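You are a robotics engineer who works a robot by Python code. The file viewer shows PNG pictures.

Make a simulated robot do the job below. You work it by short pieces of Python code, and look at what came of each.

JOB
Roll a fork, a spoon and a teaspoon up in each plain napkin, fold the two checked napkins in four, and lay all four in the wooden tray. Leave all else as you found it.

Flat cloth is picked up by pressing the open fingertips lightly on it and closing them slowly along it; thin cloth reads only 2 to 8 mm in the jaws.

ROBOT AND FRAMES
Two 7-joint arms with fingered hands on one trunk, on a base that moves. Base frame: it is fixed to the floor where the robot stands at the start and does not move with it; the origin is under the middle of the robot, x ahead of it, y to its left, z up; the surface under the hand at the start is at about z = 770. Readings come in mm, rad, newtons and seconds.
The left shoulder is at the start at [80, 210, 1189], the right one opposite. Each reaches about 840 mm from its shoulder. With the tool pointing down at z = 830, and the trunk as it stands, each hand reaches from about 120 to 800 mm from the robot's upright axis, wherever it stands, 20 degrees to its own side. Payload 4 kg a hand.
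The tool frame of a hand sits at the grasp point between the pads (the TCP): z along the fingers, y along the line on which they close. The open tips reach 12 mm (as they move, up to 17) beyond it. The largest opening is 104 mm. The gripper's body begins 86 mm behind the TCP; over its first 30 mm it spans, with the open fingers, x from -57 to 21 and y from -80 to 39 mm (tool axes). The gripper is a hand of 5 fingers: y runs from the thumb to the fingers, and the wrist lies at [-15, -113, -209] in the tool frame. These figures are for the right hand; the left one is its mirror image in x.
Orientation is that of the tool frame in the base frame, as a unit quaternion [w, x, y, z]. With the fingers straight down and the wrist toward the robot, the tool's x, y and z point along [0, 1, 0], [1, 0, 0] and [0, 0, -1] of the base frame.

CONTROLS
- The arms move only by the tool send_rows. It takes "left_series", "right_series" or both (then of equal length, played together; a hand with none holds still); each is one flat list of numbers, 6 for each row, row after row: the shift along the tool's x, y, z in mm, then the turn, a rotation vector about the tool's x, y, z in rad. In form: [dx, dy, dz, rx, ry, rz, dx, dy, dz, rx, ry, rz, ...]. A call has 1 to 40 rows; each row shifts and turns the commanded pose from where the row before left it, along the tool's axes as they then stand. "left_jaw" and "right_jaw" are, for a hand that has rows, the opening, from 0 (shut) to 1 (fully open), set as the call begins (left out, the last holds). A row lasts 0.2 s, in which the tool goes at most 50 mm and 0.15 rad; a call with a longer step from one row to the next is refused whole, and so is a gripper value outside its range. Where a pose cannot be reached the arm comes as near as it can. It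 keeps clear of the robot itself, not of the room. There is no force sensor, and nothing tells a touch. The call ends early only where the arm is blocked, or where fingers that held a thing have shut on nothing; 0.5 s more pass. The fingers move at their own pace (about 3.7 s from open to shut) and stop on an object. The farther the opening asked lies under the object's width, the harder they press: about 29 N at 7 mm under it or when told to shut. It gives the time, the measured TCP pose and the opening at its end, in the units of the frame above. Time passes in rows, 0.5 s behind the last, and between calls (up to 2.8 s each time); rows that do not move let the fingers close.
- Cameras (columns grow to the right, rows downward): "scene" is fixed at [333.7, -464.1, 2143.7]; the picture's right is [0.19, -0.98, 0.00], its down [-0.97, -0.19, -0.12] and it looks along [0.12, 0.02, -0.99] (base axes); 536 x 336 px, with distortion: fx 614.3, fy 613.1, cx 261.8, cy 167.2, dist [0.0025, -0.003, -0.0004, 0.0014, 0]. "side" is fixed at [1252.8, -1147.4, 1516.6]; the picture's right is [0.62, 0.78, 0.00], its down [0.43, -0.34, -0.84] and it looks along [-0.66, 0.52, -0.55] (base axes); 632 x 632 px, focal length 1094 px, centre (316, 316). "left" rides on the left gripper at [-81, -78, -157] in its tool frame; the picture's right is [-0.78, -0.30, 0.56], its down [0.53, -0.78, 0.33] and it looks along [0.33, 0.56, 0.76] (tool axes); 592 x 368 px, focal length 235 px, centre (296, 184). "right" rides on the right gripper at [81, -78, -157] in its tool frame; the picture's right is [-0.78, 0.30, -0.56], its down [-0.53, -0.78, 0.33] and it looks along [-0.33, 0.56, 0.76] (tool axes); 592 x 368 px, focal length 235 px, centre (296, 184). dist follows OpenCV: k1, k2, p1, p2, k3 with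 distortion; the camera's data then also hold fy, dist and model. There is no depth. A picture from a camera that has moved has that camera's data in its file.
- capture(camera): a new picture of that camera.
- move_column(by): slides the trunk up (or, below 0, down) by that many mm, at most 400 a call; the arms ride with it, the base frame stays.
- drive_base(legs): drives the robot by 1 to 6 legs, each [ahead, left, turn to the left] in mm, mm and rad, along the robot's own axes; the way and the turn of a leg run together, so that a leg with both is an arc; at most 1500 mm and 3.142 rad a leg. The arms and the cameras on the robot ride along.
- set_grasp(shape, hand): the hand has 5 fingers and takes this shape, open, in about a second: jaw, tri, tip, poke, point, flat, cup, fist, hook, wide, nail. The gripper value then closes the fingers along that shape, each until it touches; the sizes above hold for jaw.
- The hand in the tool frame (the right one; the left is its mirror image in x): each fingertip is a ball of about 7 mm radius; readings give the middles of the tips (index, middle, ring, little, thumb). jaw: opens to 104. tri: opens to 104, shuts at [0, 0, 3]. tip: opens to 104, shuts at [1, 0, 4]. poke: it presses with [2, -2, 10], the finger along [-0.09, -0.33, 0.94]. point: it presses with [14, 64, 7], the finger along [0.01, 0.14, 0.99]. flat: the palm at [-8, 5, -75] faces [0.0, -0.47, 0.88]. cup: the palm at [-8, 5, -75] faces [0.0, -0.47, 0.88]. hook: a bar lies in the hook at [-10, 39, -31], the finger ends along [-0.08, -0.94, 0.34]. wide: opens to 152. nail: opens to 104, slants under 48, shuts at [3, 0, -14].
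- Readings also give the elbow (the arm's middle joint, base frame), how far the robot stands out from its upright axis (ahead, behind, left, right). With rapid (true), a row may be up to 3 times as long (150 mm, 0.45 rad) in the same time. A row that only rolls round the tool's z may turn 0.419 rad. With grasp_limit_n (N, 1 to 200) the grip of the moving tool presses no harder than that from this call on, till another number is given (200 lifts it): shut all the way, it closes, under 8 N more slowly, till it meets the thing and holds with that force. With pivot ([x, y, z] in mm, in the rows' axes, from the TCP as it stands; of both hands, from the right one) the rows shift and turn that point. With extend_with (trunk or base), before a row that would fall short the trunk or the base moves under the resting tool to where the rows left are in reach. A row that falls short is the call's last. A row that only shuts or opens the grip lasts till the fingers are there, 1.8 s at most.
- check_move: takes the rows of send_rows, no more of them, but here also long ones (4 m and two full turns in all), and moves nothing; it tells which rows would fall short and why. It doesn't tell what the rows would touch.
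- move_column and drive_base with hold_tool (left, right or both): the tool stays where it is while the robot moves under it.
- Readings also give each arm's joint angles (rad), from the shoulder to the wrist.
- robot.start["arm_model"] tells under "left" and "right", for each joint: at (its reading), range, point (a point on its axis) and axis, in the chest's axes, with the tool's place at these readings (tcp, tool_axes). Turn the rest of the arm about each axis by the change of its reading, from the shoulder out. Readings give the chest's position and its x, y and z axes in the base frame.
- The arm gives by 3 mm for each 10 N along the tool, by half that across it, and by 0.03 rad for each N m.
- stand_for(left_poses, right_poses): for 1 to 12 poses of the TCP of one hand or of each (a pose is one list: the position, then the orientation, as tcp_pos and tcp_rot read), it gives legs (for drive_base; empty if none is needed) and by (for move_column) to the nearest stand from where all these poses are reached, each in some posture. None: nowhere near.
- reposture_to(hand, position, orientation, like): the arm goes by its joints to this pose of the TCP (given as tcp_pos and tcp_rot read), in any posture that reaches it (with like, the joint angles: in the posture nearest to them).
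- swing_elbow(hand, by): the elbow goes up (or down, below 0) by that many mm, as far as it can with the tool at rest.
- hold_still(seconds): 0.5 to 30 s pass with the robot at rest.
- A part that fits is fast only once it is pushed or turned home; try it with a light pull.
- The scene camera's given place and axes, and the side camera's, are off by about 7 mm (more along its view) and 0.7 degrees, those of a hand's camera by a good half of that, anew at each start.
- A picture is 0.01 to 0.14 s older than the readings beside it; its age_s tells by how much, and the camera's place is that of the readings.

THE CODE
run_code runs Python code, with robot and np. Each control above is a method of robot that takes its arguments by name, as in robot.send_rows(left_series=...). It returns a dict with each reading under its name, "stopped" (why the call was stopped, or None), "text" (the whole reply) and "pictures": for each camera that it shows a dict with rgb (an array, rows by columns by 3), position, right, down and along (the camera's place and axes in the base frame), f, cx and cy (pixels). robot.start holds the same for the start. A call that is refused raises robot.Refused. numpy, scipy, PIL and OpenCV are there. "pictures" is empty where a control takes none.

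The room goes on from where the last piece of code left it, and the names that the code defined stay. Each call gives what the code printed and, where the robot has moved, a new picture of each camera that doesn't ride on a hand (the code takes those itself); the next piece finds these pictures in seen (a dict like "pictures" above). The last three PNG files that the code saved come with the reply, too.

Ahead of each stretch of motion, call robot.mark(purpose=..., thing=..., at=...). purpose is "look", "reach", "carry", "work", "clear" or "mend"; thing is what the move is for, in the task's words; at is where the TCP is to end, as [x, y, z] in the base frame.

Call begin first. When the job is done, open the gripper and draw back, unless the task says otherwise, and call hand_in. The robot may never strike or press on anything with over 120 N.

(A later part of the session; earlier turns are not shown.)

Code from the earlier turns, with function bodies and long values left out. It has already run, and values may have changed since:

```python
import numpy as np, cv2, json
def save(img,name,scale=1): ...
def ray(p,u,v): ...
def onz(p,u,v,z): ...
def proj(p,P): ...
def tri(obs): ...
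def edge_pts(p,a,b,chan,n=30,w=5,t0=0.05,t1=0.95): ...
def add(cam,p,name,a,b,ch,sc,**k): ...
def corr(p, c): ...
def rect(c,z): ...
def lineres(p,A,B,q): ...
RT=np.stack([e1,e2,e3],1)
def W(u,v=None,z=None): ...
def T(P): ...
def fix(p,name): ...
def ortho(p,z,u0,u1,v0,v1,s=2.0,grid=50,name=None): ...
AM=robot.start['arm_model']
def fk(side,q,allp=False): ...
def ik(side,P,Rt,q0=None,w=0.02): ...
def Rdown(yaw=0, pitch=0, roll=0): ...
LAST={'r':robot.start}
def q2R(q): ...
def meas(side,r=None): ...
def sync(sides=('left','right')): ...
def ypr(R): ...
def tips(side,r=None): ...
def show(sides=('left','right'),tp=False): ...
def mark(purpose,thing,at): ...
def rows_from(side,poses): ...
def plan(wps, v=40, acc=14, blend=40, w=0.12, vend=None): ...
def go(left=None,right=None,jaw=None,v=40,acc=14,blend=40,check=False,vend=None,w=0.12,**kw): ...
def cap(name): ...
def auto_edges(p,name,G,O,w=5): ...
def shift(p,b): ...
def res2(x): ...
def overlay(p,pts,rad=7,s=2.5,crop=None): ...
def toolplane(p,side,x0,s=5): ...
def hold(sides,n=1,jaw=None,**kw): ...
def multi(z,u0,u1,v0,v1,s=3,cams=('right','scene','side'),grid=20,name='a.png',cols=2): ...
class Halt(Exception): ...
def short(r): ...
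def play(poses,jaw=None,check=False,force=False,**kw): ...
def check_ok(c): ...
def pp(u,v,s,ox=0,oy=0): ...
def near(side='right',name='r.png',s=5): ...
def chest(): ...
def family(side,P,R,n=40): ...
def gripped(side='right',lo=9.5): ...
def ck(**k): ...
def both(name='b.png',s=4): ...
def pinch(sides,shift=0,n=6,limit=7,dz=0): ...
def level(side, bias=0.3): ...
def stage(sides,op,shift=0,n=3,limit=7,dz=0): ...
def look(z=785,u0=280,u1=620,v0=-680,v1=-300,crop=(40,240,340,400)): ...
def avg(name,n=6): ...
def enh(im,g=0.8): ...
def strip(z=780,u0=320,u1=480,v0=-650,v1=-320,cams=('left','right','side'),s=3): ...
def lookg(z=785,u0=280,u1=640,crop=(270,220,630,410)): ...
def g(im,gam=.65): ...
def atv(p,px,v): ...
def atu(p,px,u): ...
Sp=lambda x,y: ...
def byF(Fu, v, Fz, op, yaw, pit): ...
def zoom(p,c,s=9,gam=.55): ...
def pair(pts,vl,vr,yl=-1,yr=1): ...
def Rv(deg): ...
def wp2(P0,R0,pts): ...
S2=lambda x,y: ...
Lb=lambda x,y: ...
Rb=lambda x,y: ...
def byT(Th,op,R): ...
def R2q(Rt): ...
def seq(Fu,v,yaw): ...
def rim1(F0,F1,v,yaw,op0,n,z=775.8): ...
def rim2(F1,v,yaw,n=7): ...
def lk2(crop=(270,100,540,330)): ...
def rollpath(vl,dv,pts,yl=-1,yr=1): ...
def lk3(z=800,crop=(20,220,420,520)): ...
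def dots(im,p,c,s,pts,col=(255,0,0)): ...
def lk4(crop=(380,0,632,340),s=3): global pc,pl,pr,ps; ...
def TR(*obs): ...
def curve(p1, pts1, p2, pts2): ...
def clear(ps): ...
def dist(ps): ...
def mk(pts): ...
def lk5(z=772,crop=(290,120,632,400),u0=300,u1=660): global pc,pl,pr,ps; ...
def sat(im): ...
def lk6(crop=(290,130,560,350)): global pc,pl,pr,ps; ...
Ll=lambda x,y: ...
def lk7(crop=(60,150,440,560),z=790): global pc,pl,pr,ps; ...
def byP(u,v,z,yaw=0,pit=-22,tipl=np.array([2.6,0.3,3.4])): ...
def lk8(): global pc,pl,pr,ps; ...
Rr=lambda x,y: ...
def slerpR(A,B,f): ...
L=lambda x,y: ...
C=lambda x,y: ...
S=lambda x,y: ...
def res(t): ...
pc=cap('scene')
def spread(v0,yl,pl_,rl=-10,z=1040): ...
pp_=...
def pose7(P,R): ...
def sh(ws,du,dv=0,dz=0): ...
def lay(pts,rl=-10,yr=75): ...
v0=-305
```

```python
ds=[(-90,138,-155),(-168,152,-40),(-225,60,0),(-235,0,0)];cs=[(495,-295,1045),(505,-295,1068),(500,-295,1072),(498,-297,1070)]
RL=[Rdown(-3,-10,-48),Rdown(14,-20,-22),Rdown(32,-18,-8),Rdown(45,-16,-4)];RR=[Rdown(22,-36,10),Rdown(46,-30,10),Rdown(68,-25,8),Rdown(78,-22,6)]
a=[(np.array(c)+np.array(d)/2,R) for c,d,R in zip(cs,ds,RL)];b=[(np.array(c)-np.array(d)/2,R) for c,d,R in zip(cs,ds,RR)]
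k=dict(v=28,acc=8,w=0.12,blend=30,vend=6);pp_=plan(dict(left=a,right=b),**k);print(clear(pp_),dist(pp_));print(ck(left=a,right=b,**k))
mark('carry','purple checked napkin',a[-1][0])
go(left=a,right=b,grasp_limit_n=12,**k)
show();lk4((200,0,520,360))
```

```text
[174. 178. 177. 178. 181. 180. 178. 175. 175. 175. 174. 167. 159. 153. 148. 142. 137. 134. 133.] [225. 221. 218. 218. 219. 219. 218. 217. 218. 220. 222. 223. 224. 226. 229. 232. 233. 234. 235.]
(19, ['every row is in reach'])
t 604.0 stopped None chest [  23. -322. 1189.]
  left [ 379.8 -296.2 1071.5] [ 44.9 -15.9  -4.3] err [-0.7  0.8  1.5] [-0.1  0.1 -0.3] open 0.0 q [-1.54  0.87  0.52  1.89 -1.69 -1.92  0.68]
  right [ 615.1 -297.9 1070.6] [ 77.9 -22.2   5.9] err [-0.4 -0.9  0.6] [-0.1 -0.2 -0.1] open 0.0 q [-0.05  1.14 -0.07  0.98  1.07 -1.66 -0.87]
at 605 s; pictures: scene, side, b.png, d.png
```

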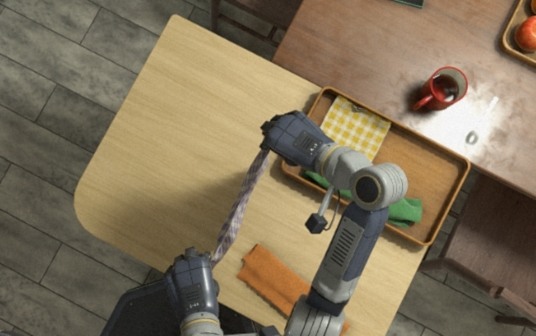

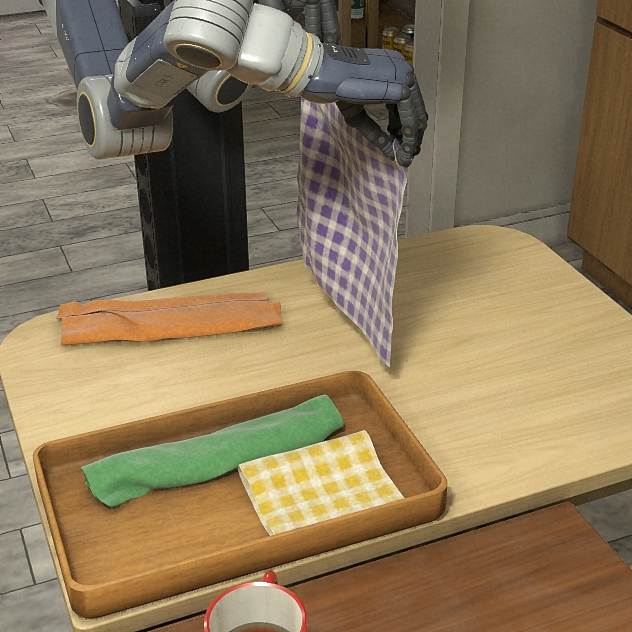

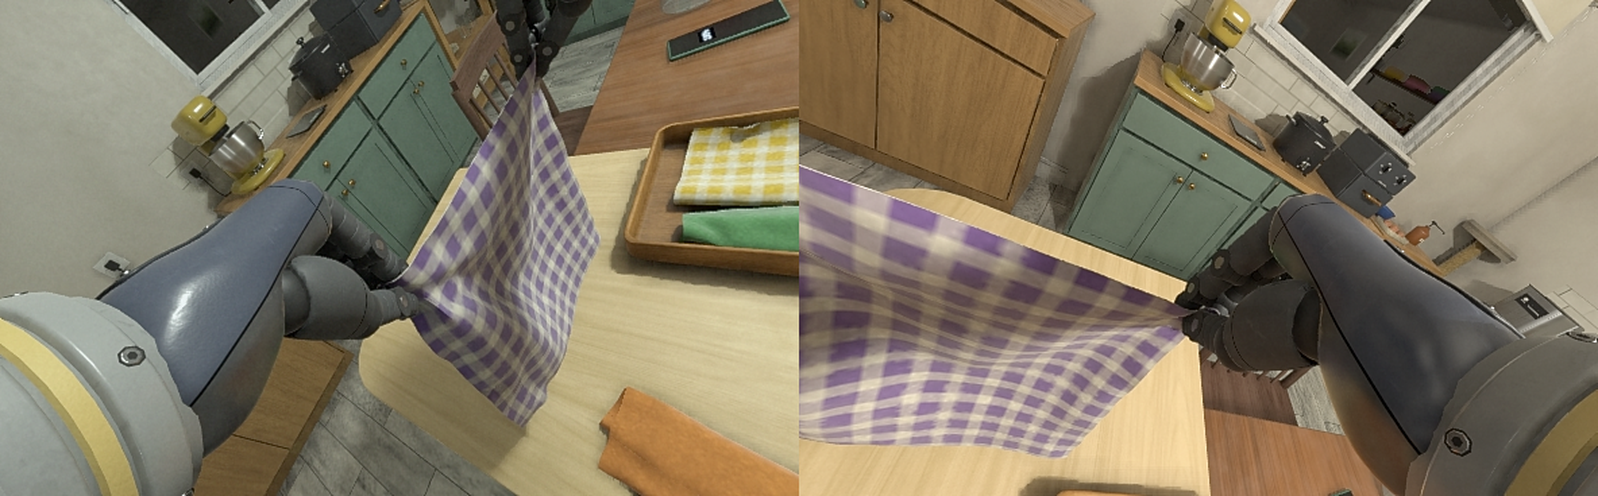

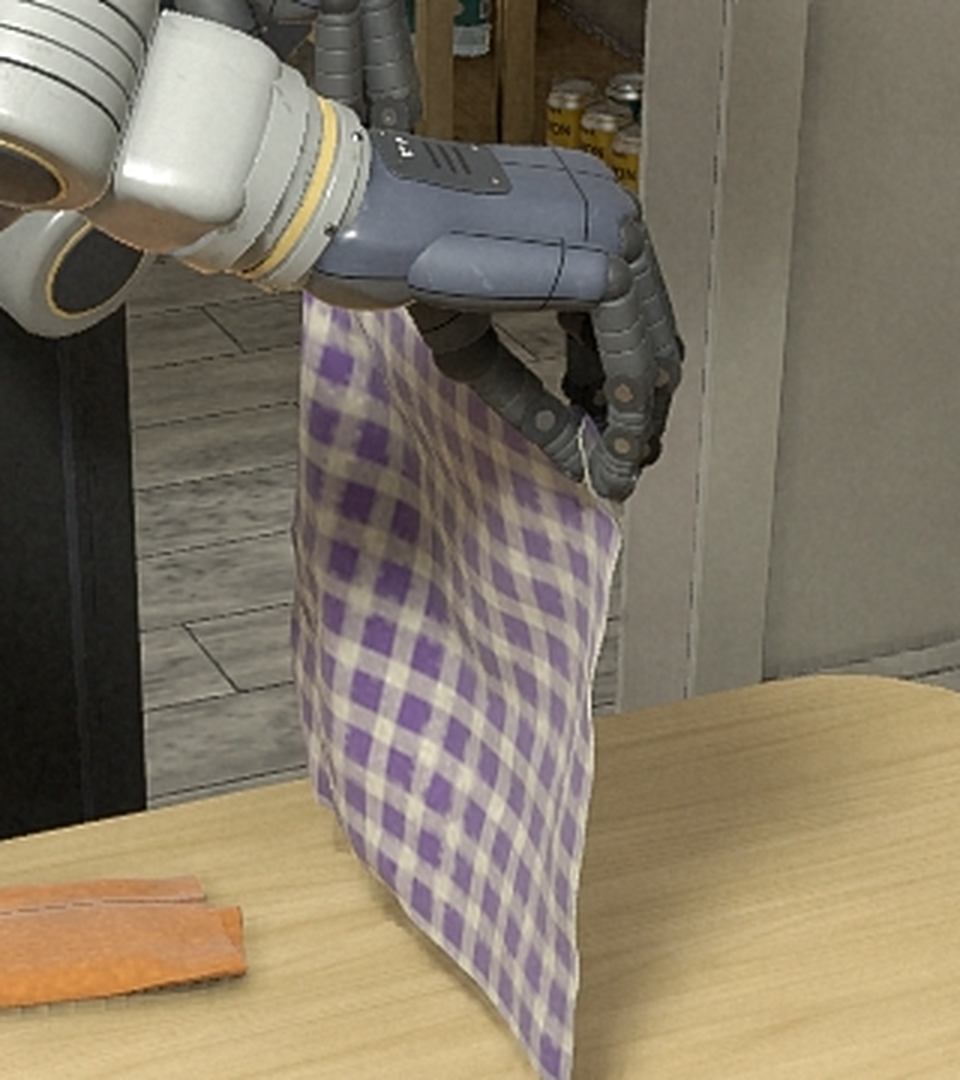

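```python
pl=avg('left',3);pr=avg('right',3);ps=avg('side',3)
save(zoom(pl,(280,30,470,330),4,.7),'a.png');save(zoom(pr,(0,110,330,368),4,.7),'b.png');save(zoom(ps,(285,240,425,385),7,.9),'d.png')
def lay(pts,ul=294,ur=531): return dict(left=[((ul,v,z),Rdown(yl,p,-4)) for v,z,yl,p,pr_ in pts],right=[((ur,v,z),Rdown(78,pr_,6)) for v,z,yl,p,pr_ in pts])
for yl in (35,45):
    w_=lay([(-303,1032,45,-16,-22),(-237,1004,yl,-18,-22),(-120,895,yl,-18,-20),(-175,875,yl,-20,-20),(-258,795,yl,-25,-25)],379,616)
    print(ck(**w_,v=30,acc=10))
```

```text
(16, ['every row is in reach'])
(16, ['every row is in reach'])
at 605 s; pictures: scene, side, a.png, b.png, d.png
```

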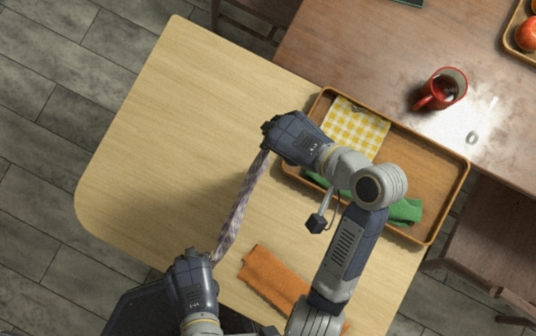

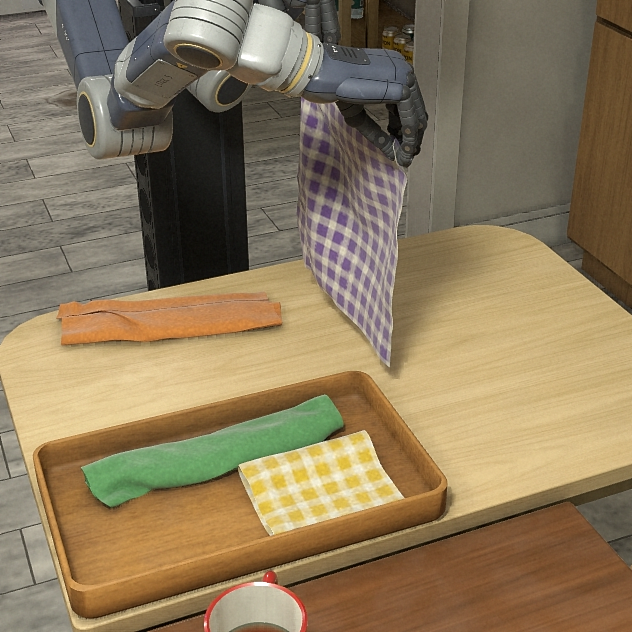

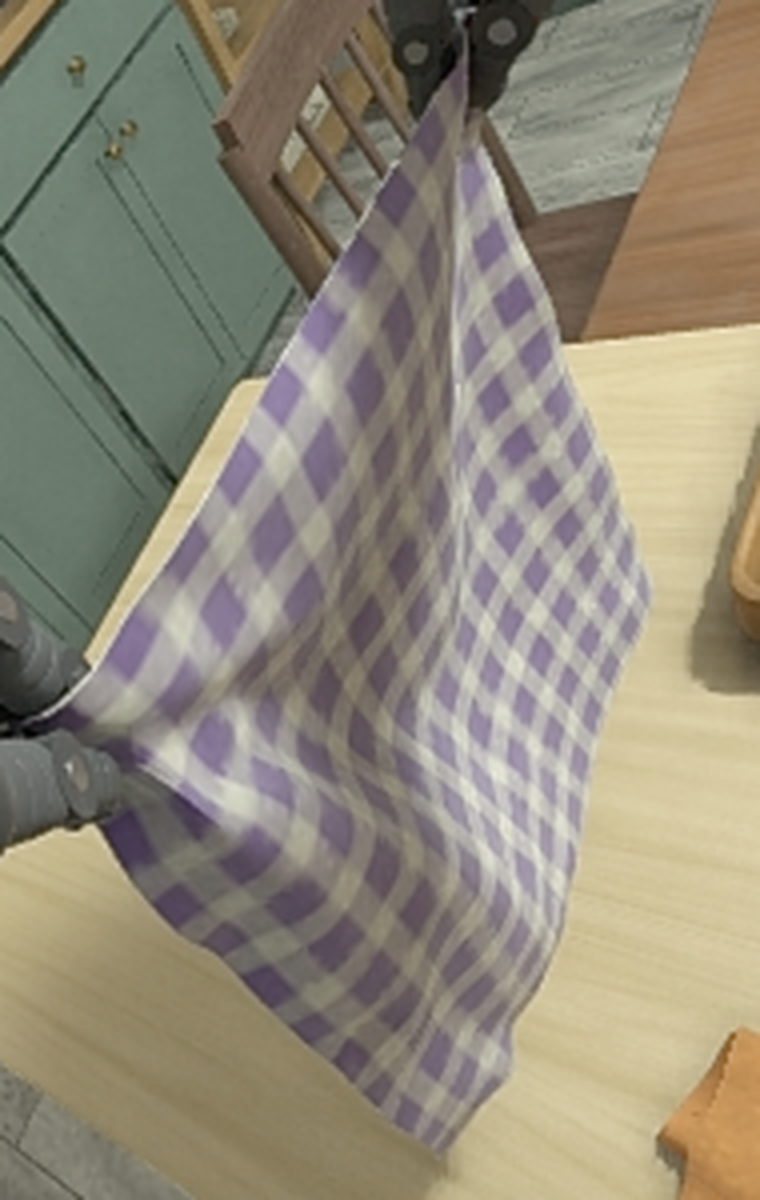

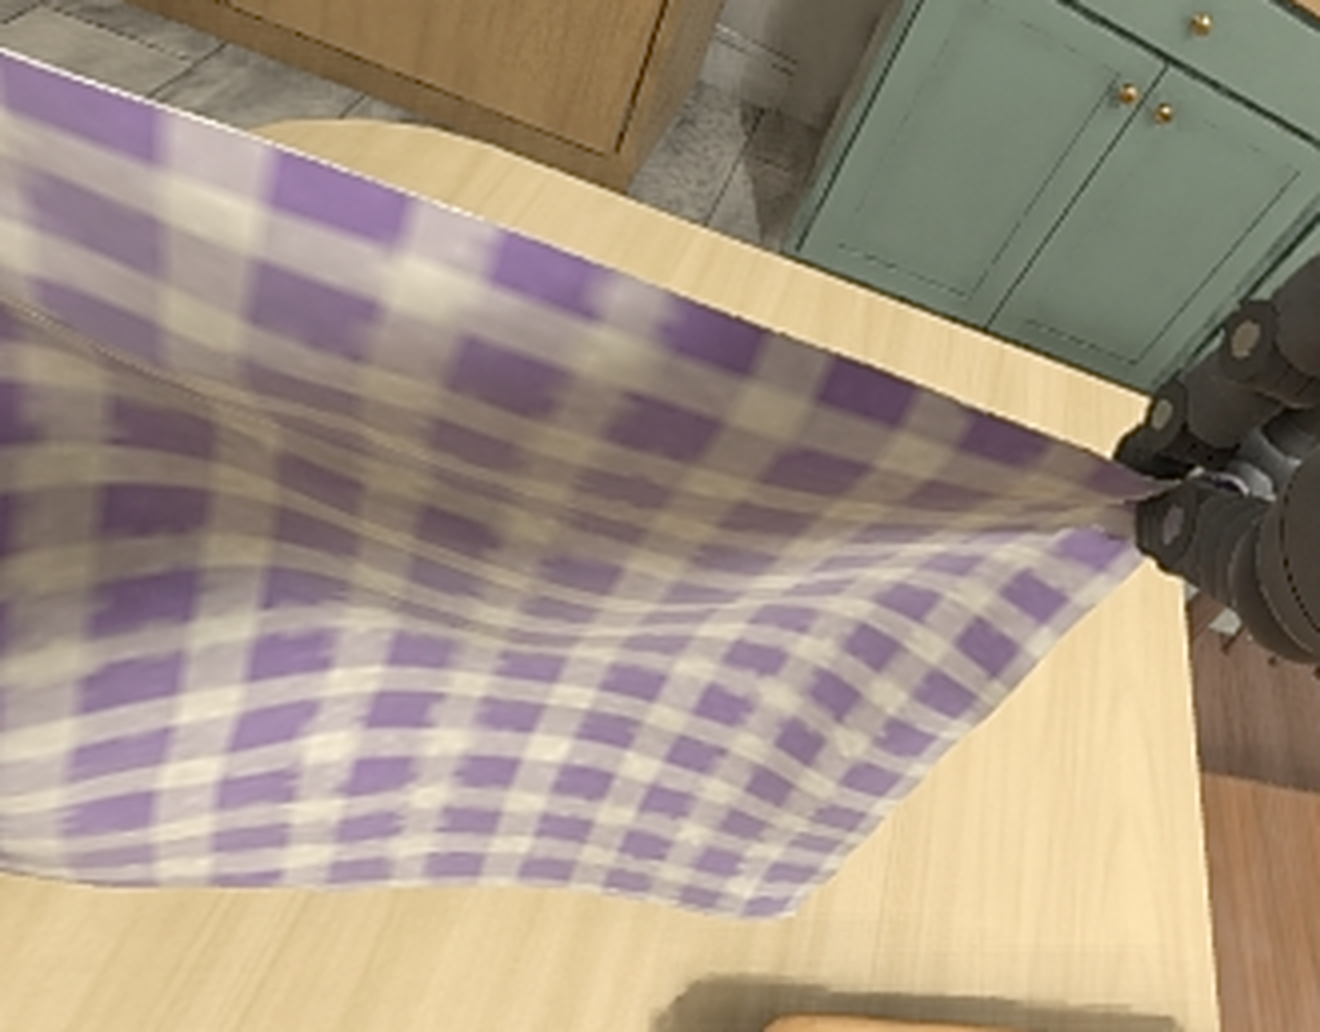

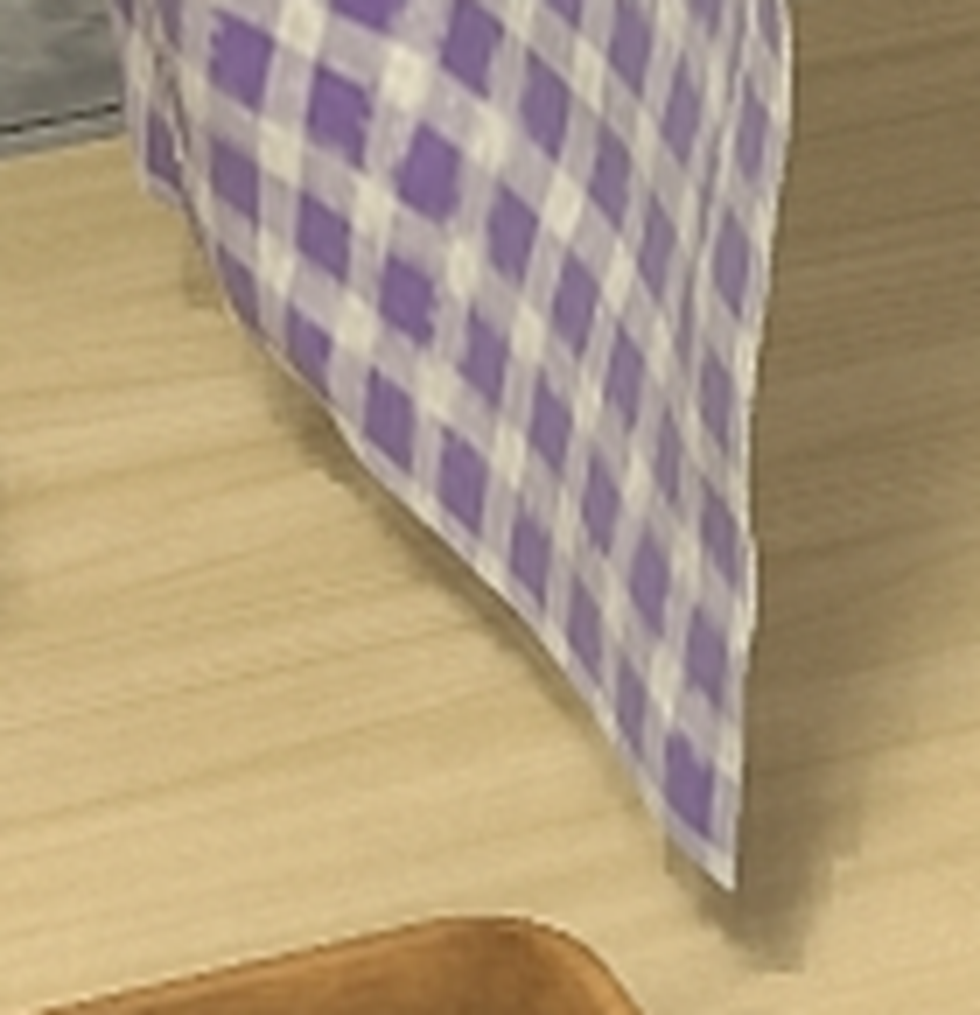

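```python
L=lambda x,y:pp(x,y,4,280,30);Rr=lambda x,y:pp(x,y,4,0,110);S=lambda x,y:pp(x,y,7,285,240)
print('far',TR((pl,L(652,590)),(pr,Rr(795,915)),(ps,S(733,888))))
print('near',TR((pl,L(443,1157)),(ps,S(145,180))))
curve(pl,[L(*q) for q in [(510,1075),(540,985),(570,890),(590,770),(615,680)]],ps,[S(*q) for q in [(145,180),(185,210),(235,310),(320,400),(360,460),(470,565),(580,690),(660,825),(733,888)]])
mark('carry','purple checked napkin',(294,-296,1071))
r=robot.drive_base(legs=[[-85,0,0]]);LAST['r']=r;sync();show();print(r['robot x, y, heading'])
```

```text
far (array([ 624.6, -300.1,  806.1]), [1.8, 2.0, 0.7])
near (array([ 361.7, -293.6,  797.7]), [3.4, 3.4])
   [ 397.2 -309.3  817.3] [0.0, 0.0]
   [ 433.4 -307.4  809.9] [0.1, 0.1]
   [ 471.6 -308.5  814.4] [0.0, 0.0]
   [ 528.9 -298.3  803.5] [0.0, 0.0]
   [ 583.3 -291.3  788.1] [0.0, 0.0]
t 606.5 stopped None chest [ -63. -322. 1189.]
  left [ 294.5 -296.7 1071.2] [ 44.9 -15.9  -4.1] err [0. 0. 0.] [0. 0. 0.] open 0.0 q [-1.54  0.87  0.52  1.89 -1.69 -1.92  0.68]
  right [ 529.9 -298.  1070.1] [ 78.  -22.    5.9] err [0. 0. 0.] [0. 0. 0.] open 0.0 q [-0.05  1.15 -0.07  0.97  1.07 -1.66 -0.87]
[-151.8, -286.3, -0.274]
at 607 s; pictures: scene, side
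```

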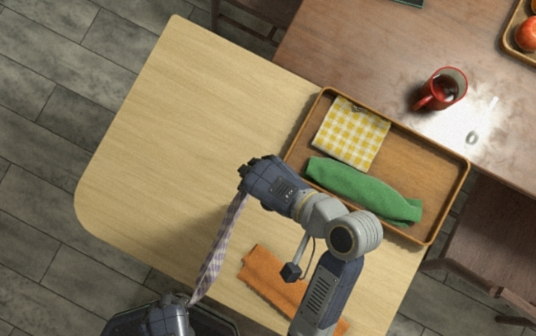

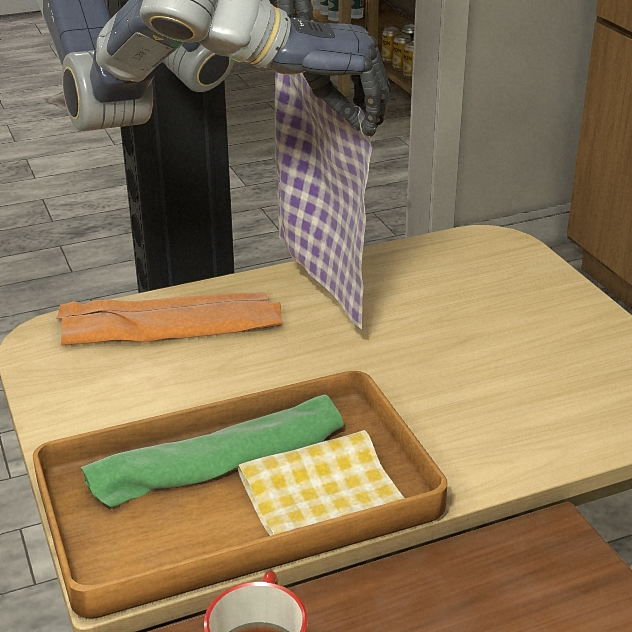

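```python
mark('work','purple checked napkin',(297,-130,905))
w_=lay([(-303,1043,45,-16,-22),(-237,1010,42,-18,-22),(-178,953,40,-18,-22)],297,532)
print(ck(**w_,v=18,acc=6))
go(**w_,v=18,acc=6,vend=6,blend=15,grasp_limit_n=12)
show()
def lk9(crop=(230,110,560,370)):
    global pl,pr,ps,pc
    pl=cap('left');pr=cap('right');ps=avg('side',2);pc=avg('scene',2)
    save(np.hstack([g(pl['rgb'],.75),g(pr['rgb'],.75)]),'b.png',1.35)
    save(zoom(ps,crop,4,.9),'d.png')
    ortho(pc,772,240,620,-380,-20,2.4,name='a.png',grid=20)
lk9()
```

```text
(12, ['every row is in reach'])
t 611.2 stopped None chest [ -62. -321. 1189.]
  left [ 296.9 -178.6  953.5] [ 40.3 -17.8  -4.2] err [-0.1 -0.6  0.5] [ 0.3  0.2 -0.2] open 0.0 q [-1.6   0.13  0.76  2.27 -1.13 -1.88  0.9 ]
  right [ 531.7 -177.2  953.4] [ 78.  -21.8   6. ] err [-0.3  0.8  0.4] [0.  0.2 0. ] open 0.0 q [-0.27  1.04 -0.11  0.75  1.02 -1.3  -1.02]
at 611 s; pictures: scene, side, b.png, d.png, a.png
```

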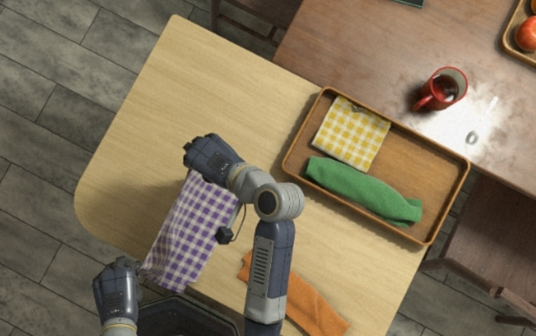

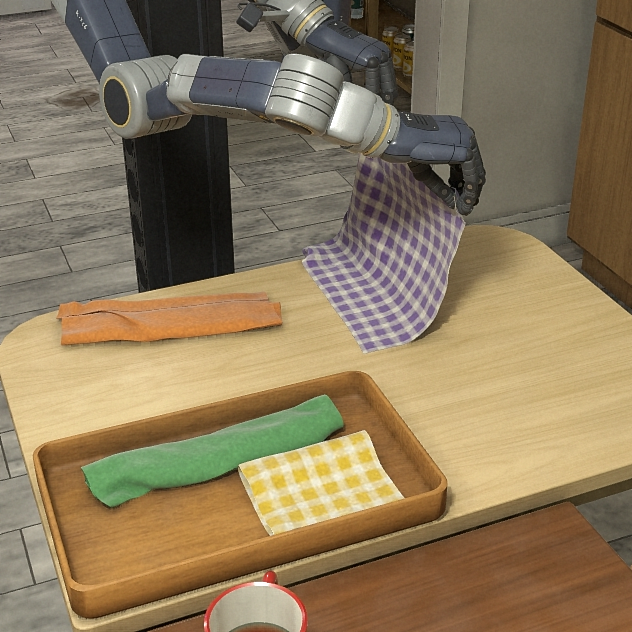

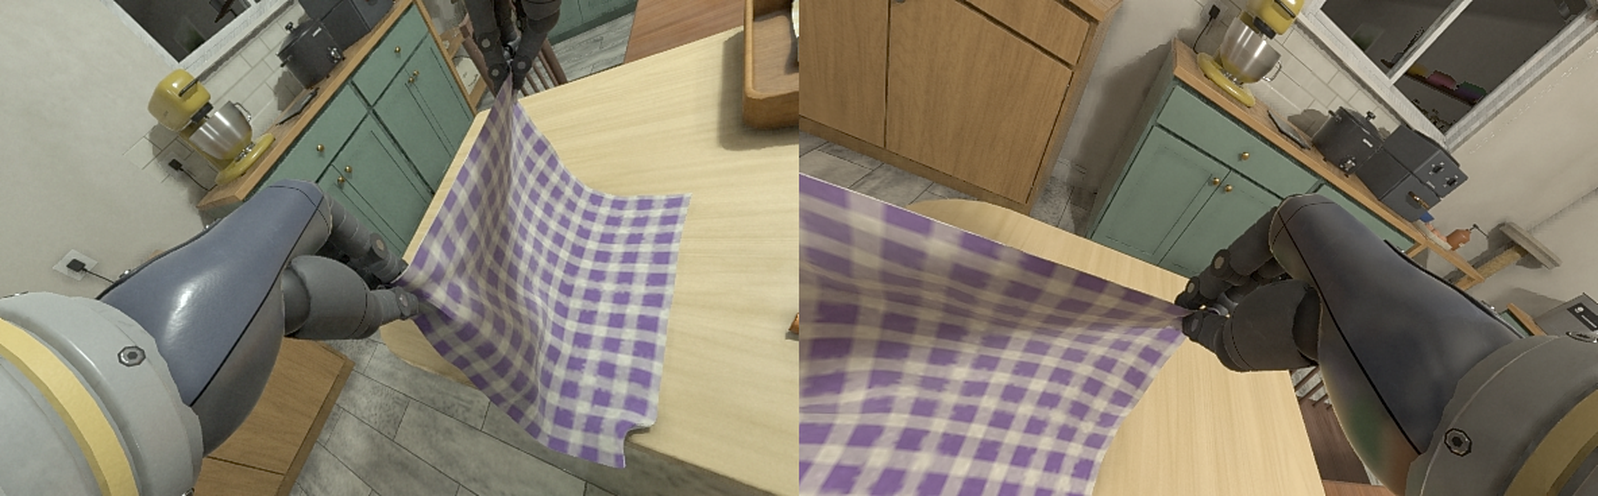

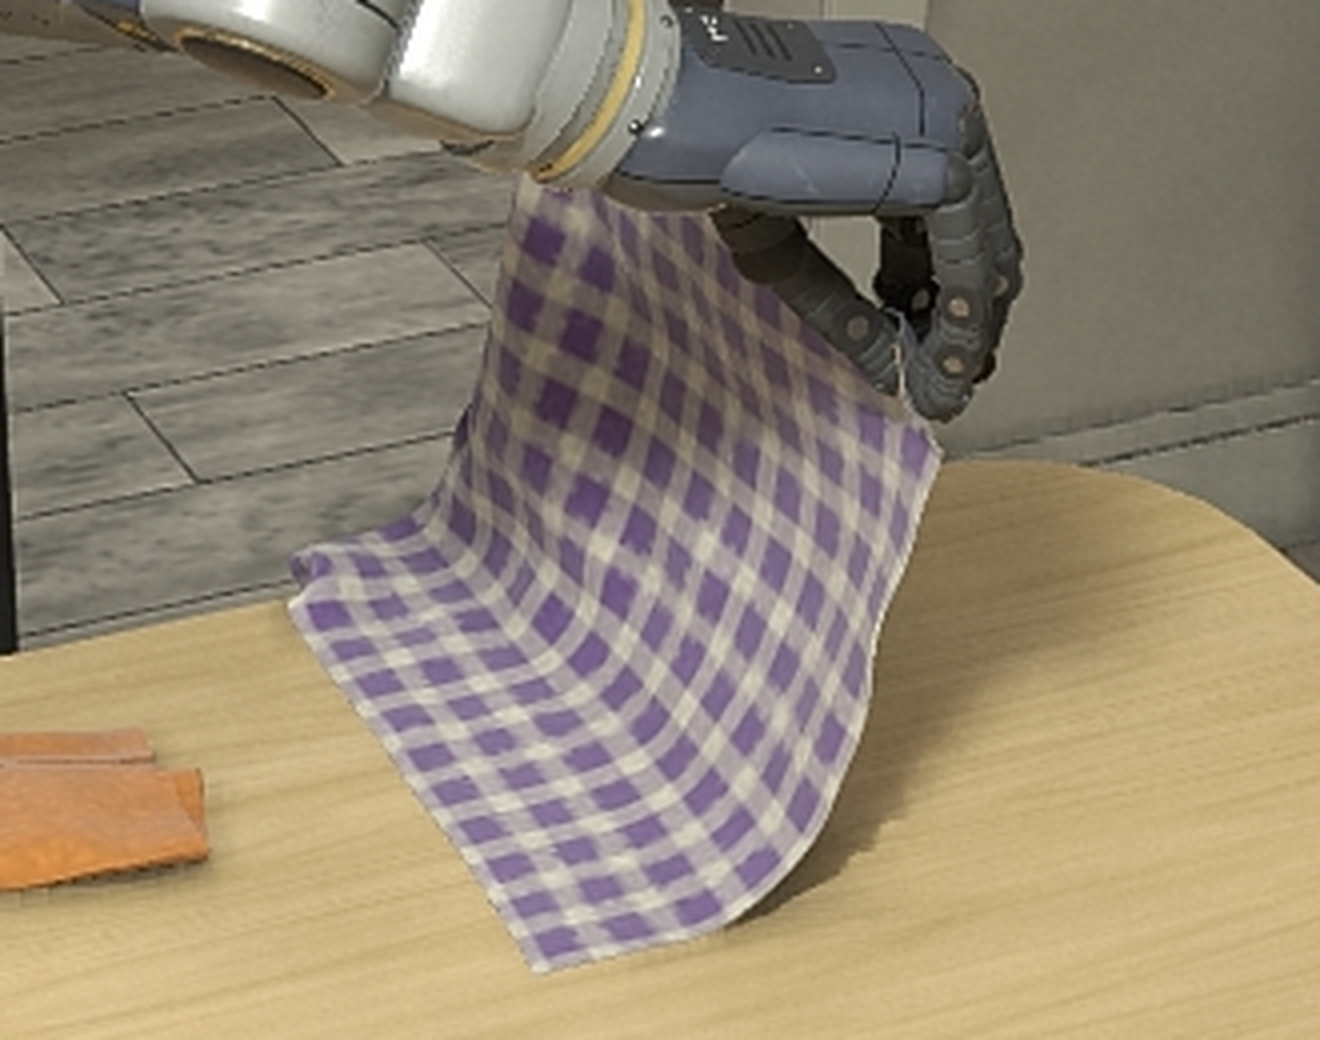

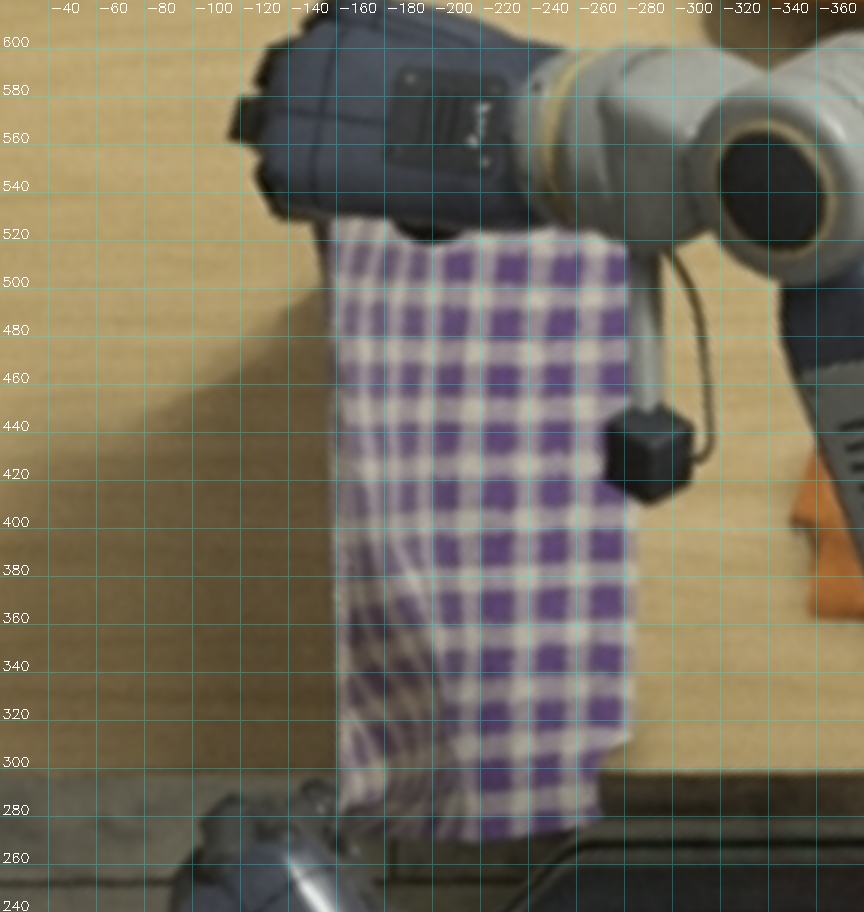

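```python
w_=lay([(-122,897,38,-18,-22)],296,531)
go(**w_,v=18,acc=8,vend=6,grasp_limit_n=12)
ps=cap('side');a=zoom(ps,(280,150,560,370),3,.9)
w_=lay([(-165,885,40,-20,-22),(-222,842,42,-22,-24)],294,529)
print(ck(**w_,v=18,acc=6))
go(**w_,v=18,acc=6,vend=8,blend=20,grasp_limit_n=12)
show();lk9();save(np.hstack([a,zoom(ps,(260,150,540,370),3,.9)]),'d.png')
```

```text
(9, ['every row is in reach'])
t 617.0 stopped None chest [ -63. -321. 1189.]
  left [ 294.7 -222.4  841.7] [ 41.9 -22.1  -4.2] err [ 0.7 -0.4 -0.3] [-0.1 -0.1 -0.2] open 0.0 q [-1.55 -0.07  0.47  1.91 -1.05 -1.85  1.49]
  right [ 528.8 -221.5  842.9] [ 78.1 -23.8   6. ] err [-0.2  0.5  0.9] [0.1 0.2 0. ] open 0.0 q [-0.21  0.89 -0.04  0.63  1.09 -1.23 -1.34]
at 617 s; pictures: scene, side, b.png, a.png, d.png
```

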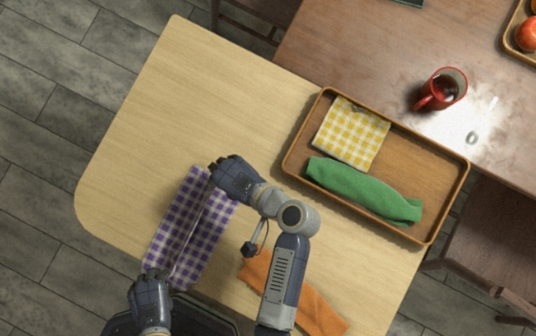

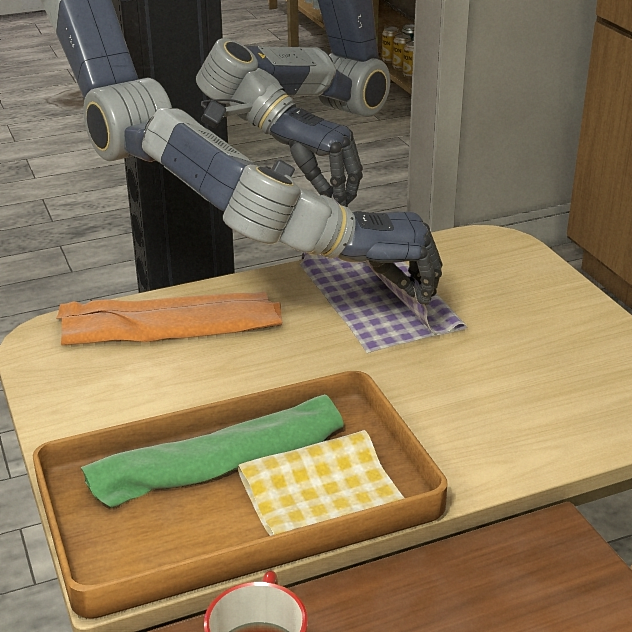

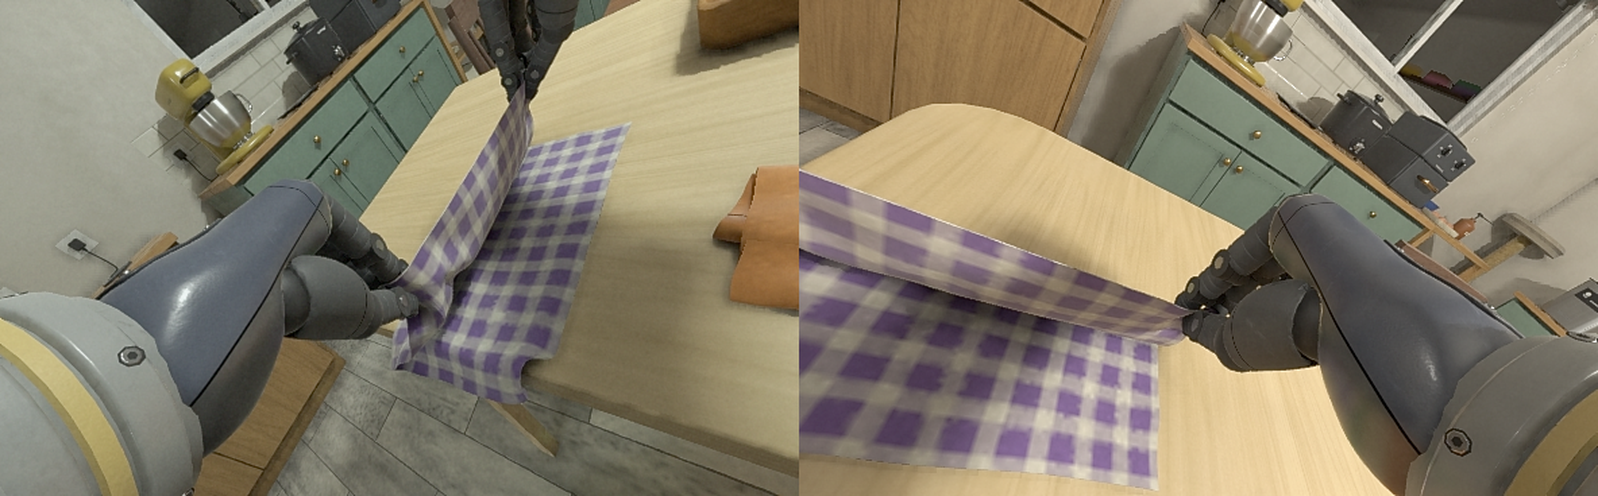

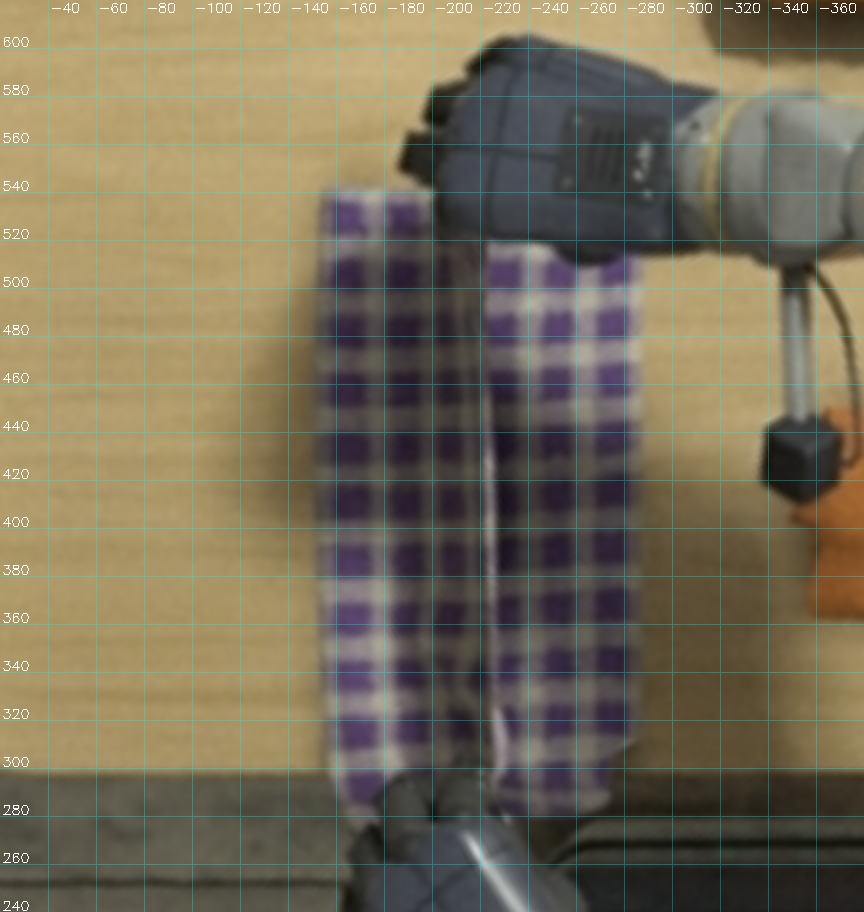

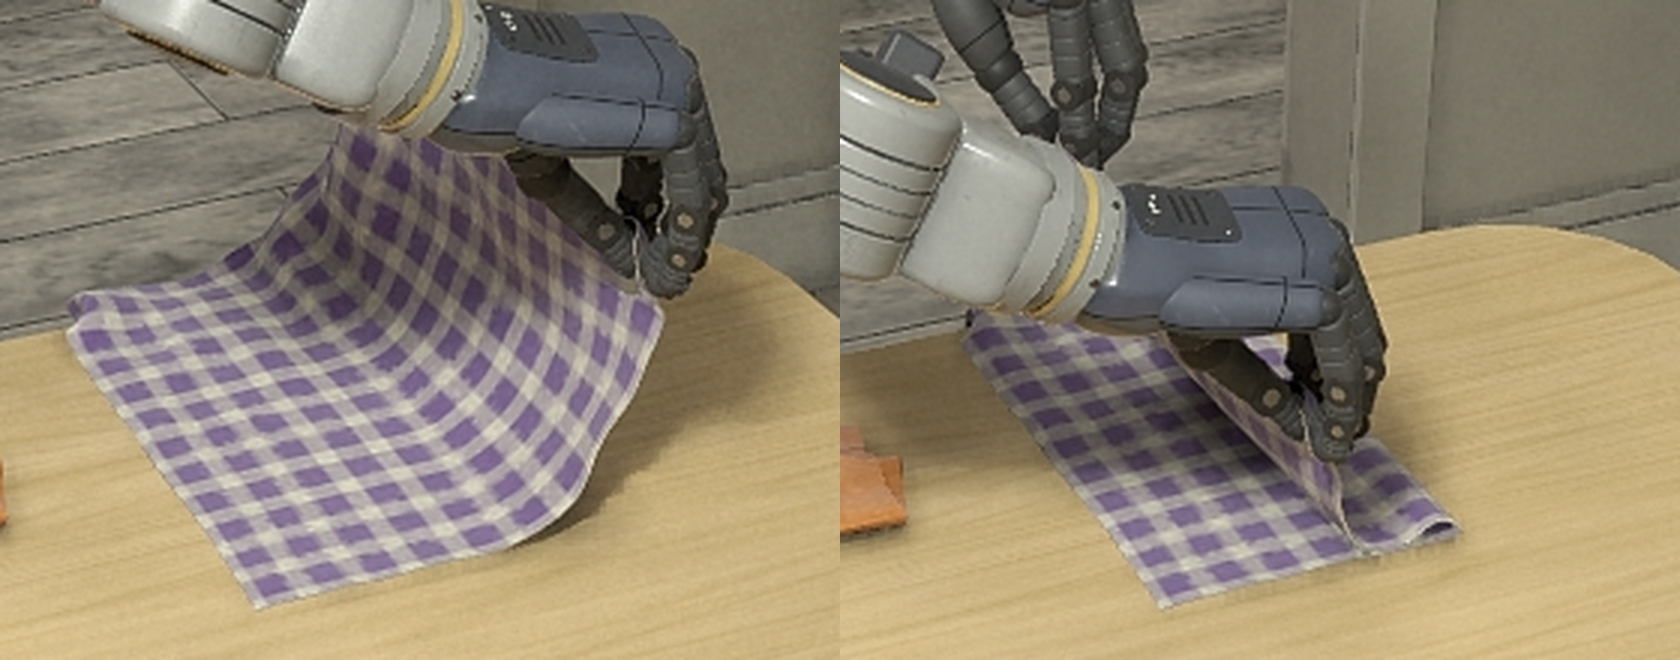

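```python
w_=lay([(-255,812,44,-24,-25),(-273,792,45,-25,-25)],294,529)
print(ck(**w_,v=12,acc=6,vend=4))
go(**w_,v=12,acc=6,vend=4,blend=15,grasp_limit_n=12)
show();lk9()
```

```text
(8, ['every row is in reach'])
t 619.1 stopped None chest [ -63. -322. 1189.]
  left [ 294.5 -274.2  791.9] [ 45.3 -24.8  -4.4] err [ 0.5 -1.2 -0.1] [ 0.3  0.2 -0.4] open 0.0 q [-1.56  0.09  0.43  1.57 -1.12 -1.84  1.7 ]
  right [ 528.9 -273.1  792.6] [ 77.8 -25.    6.3] err [-0.1 -0.1  0.6] [-0.2  0.   0.3] open 0.0 q [-0.12  0.86 -0.    0.5   1.13 -1.26 -1.55]
at 619 s; pictures: scene, side, b.png, d.png, a.png
```

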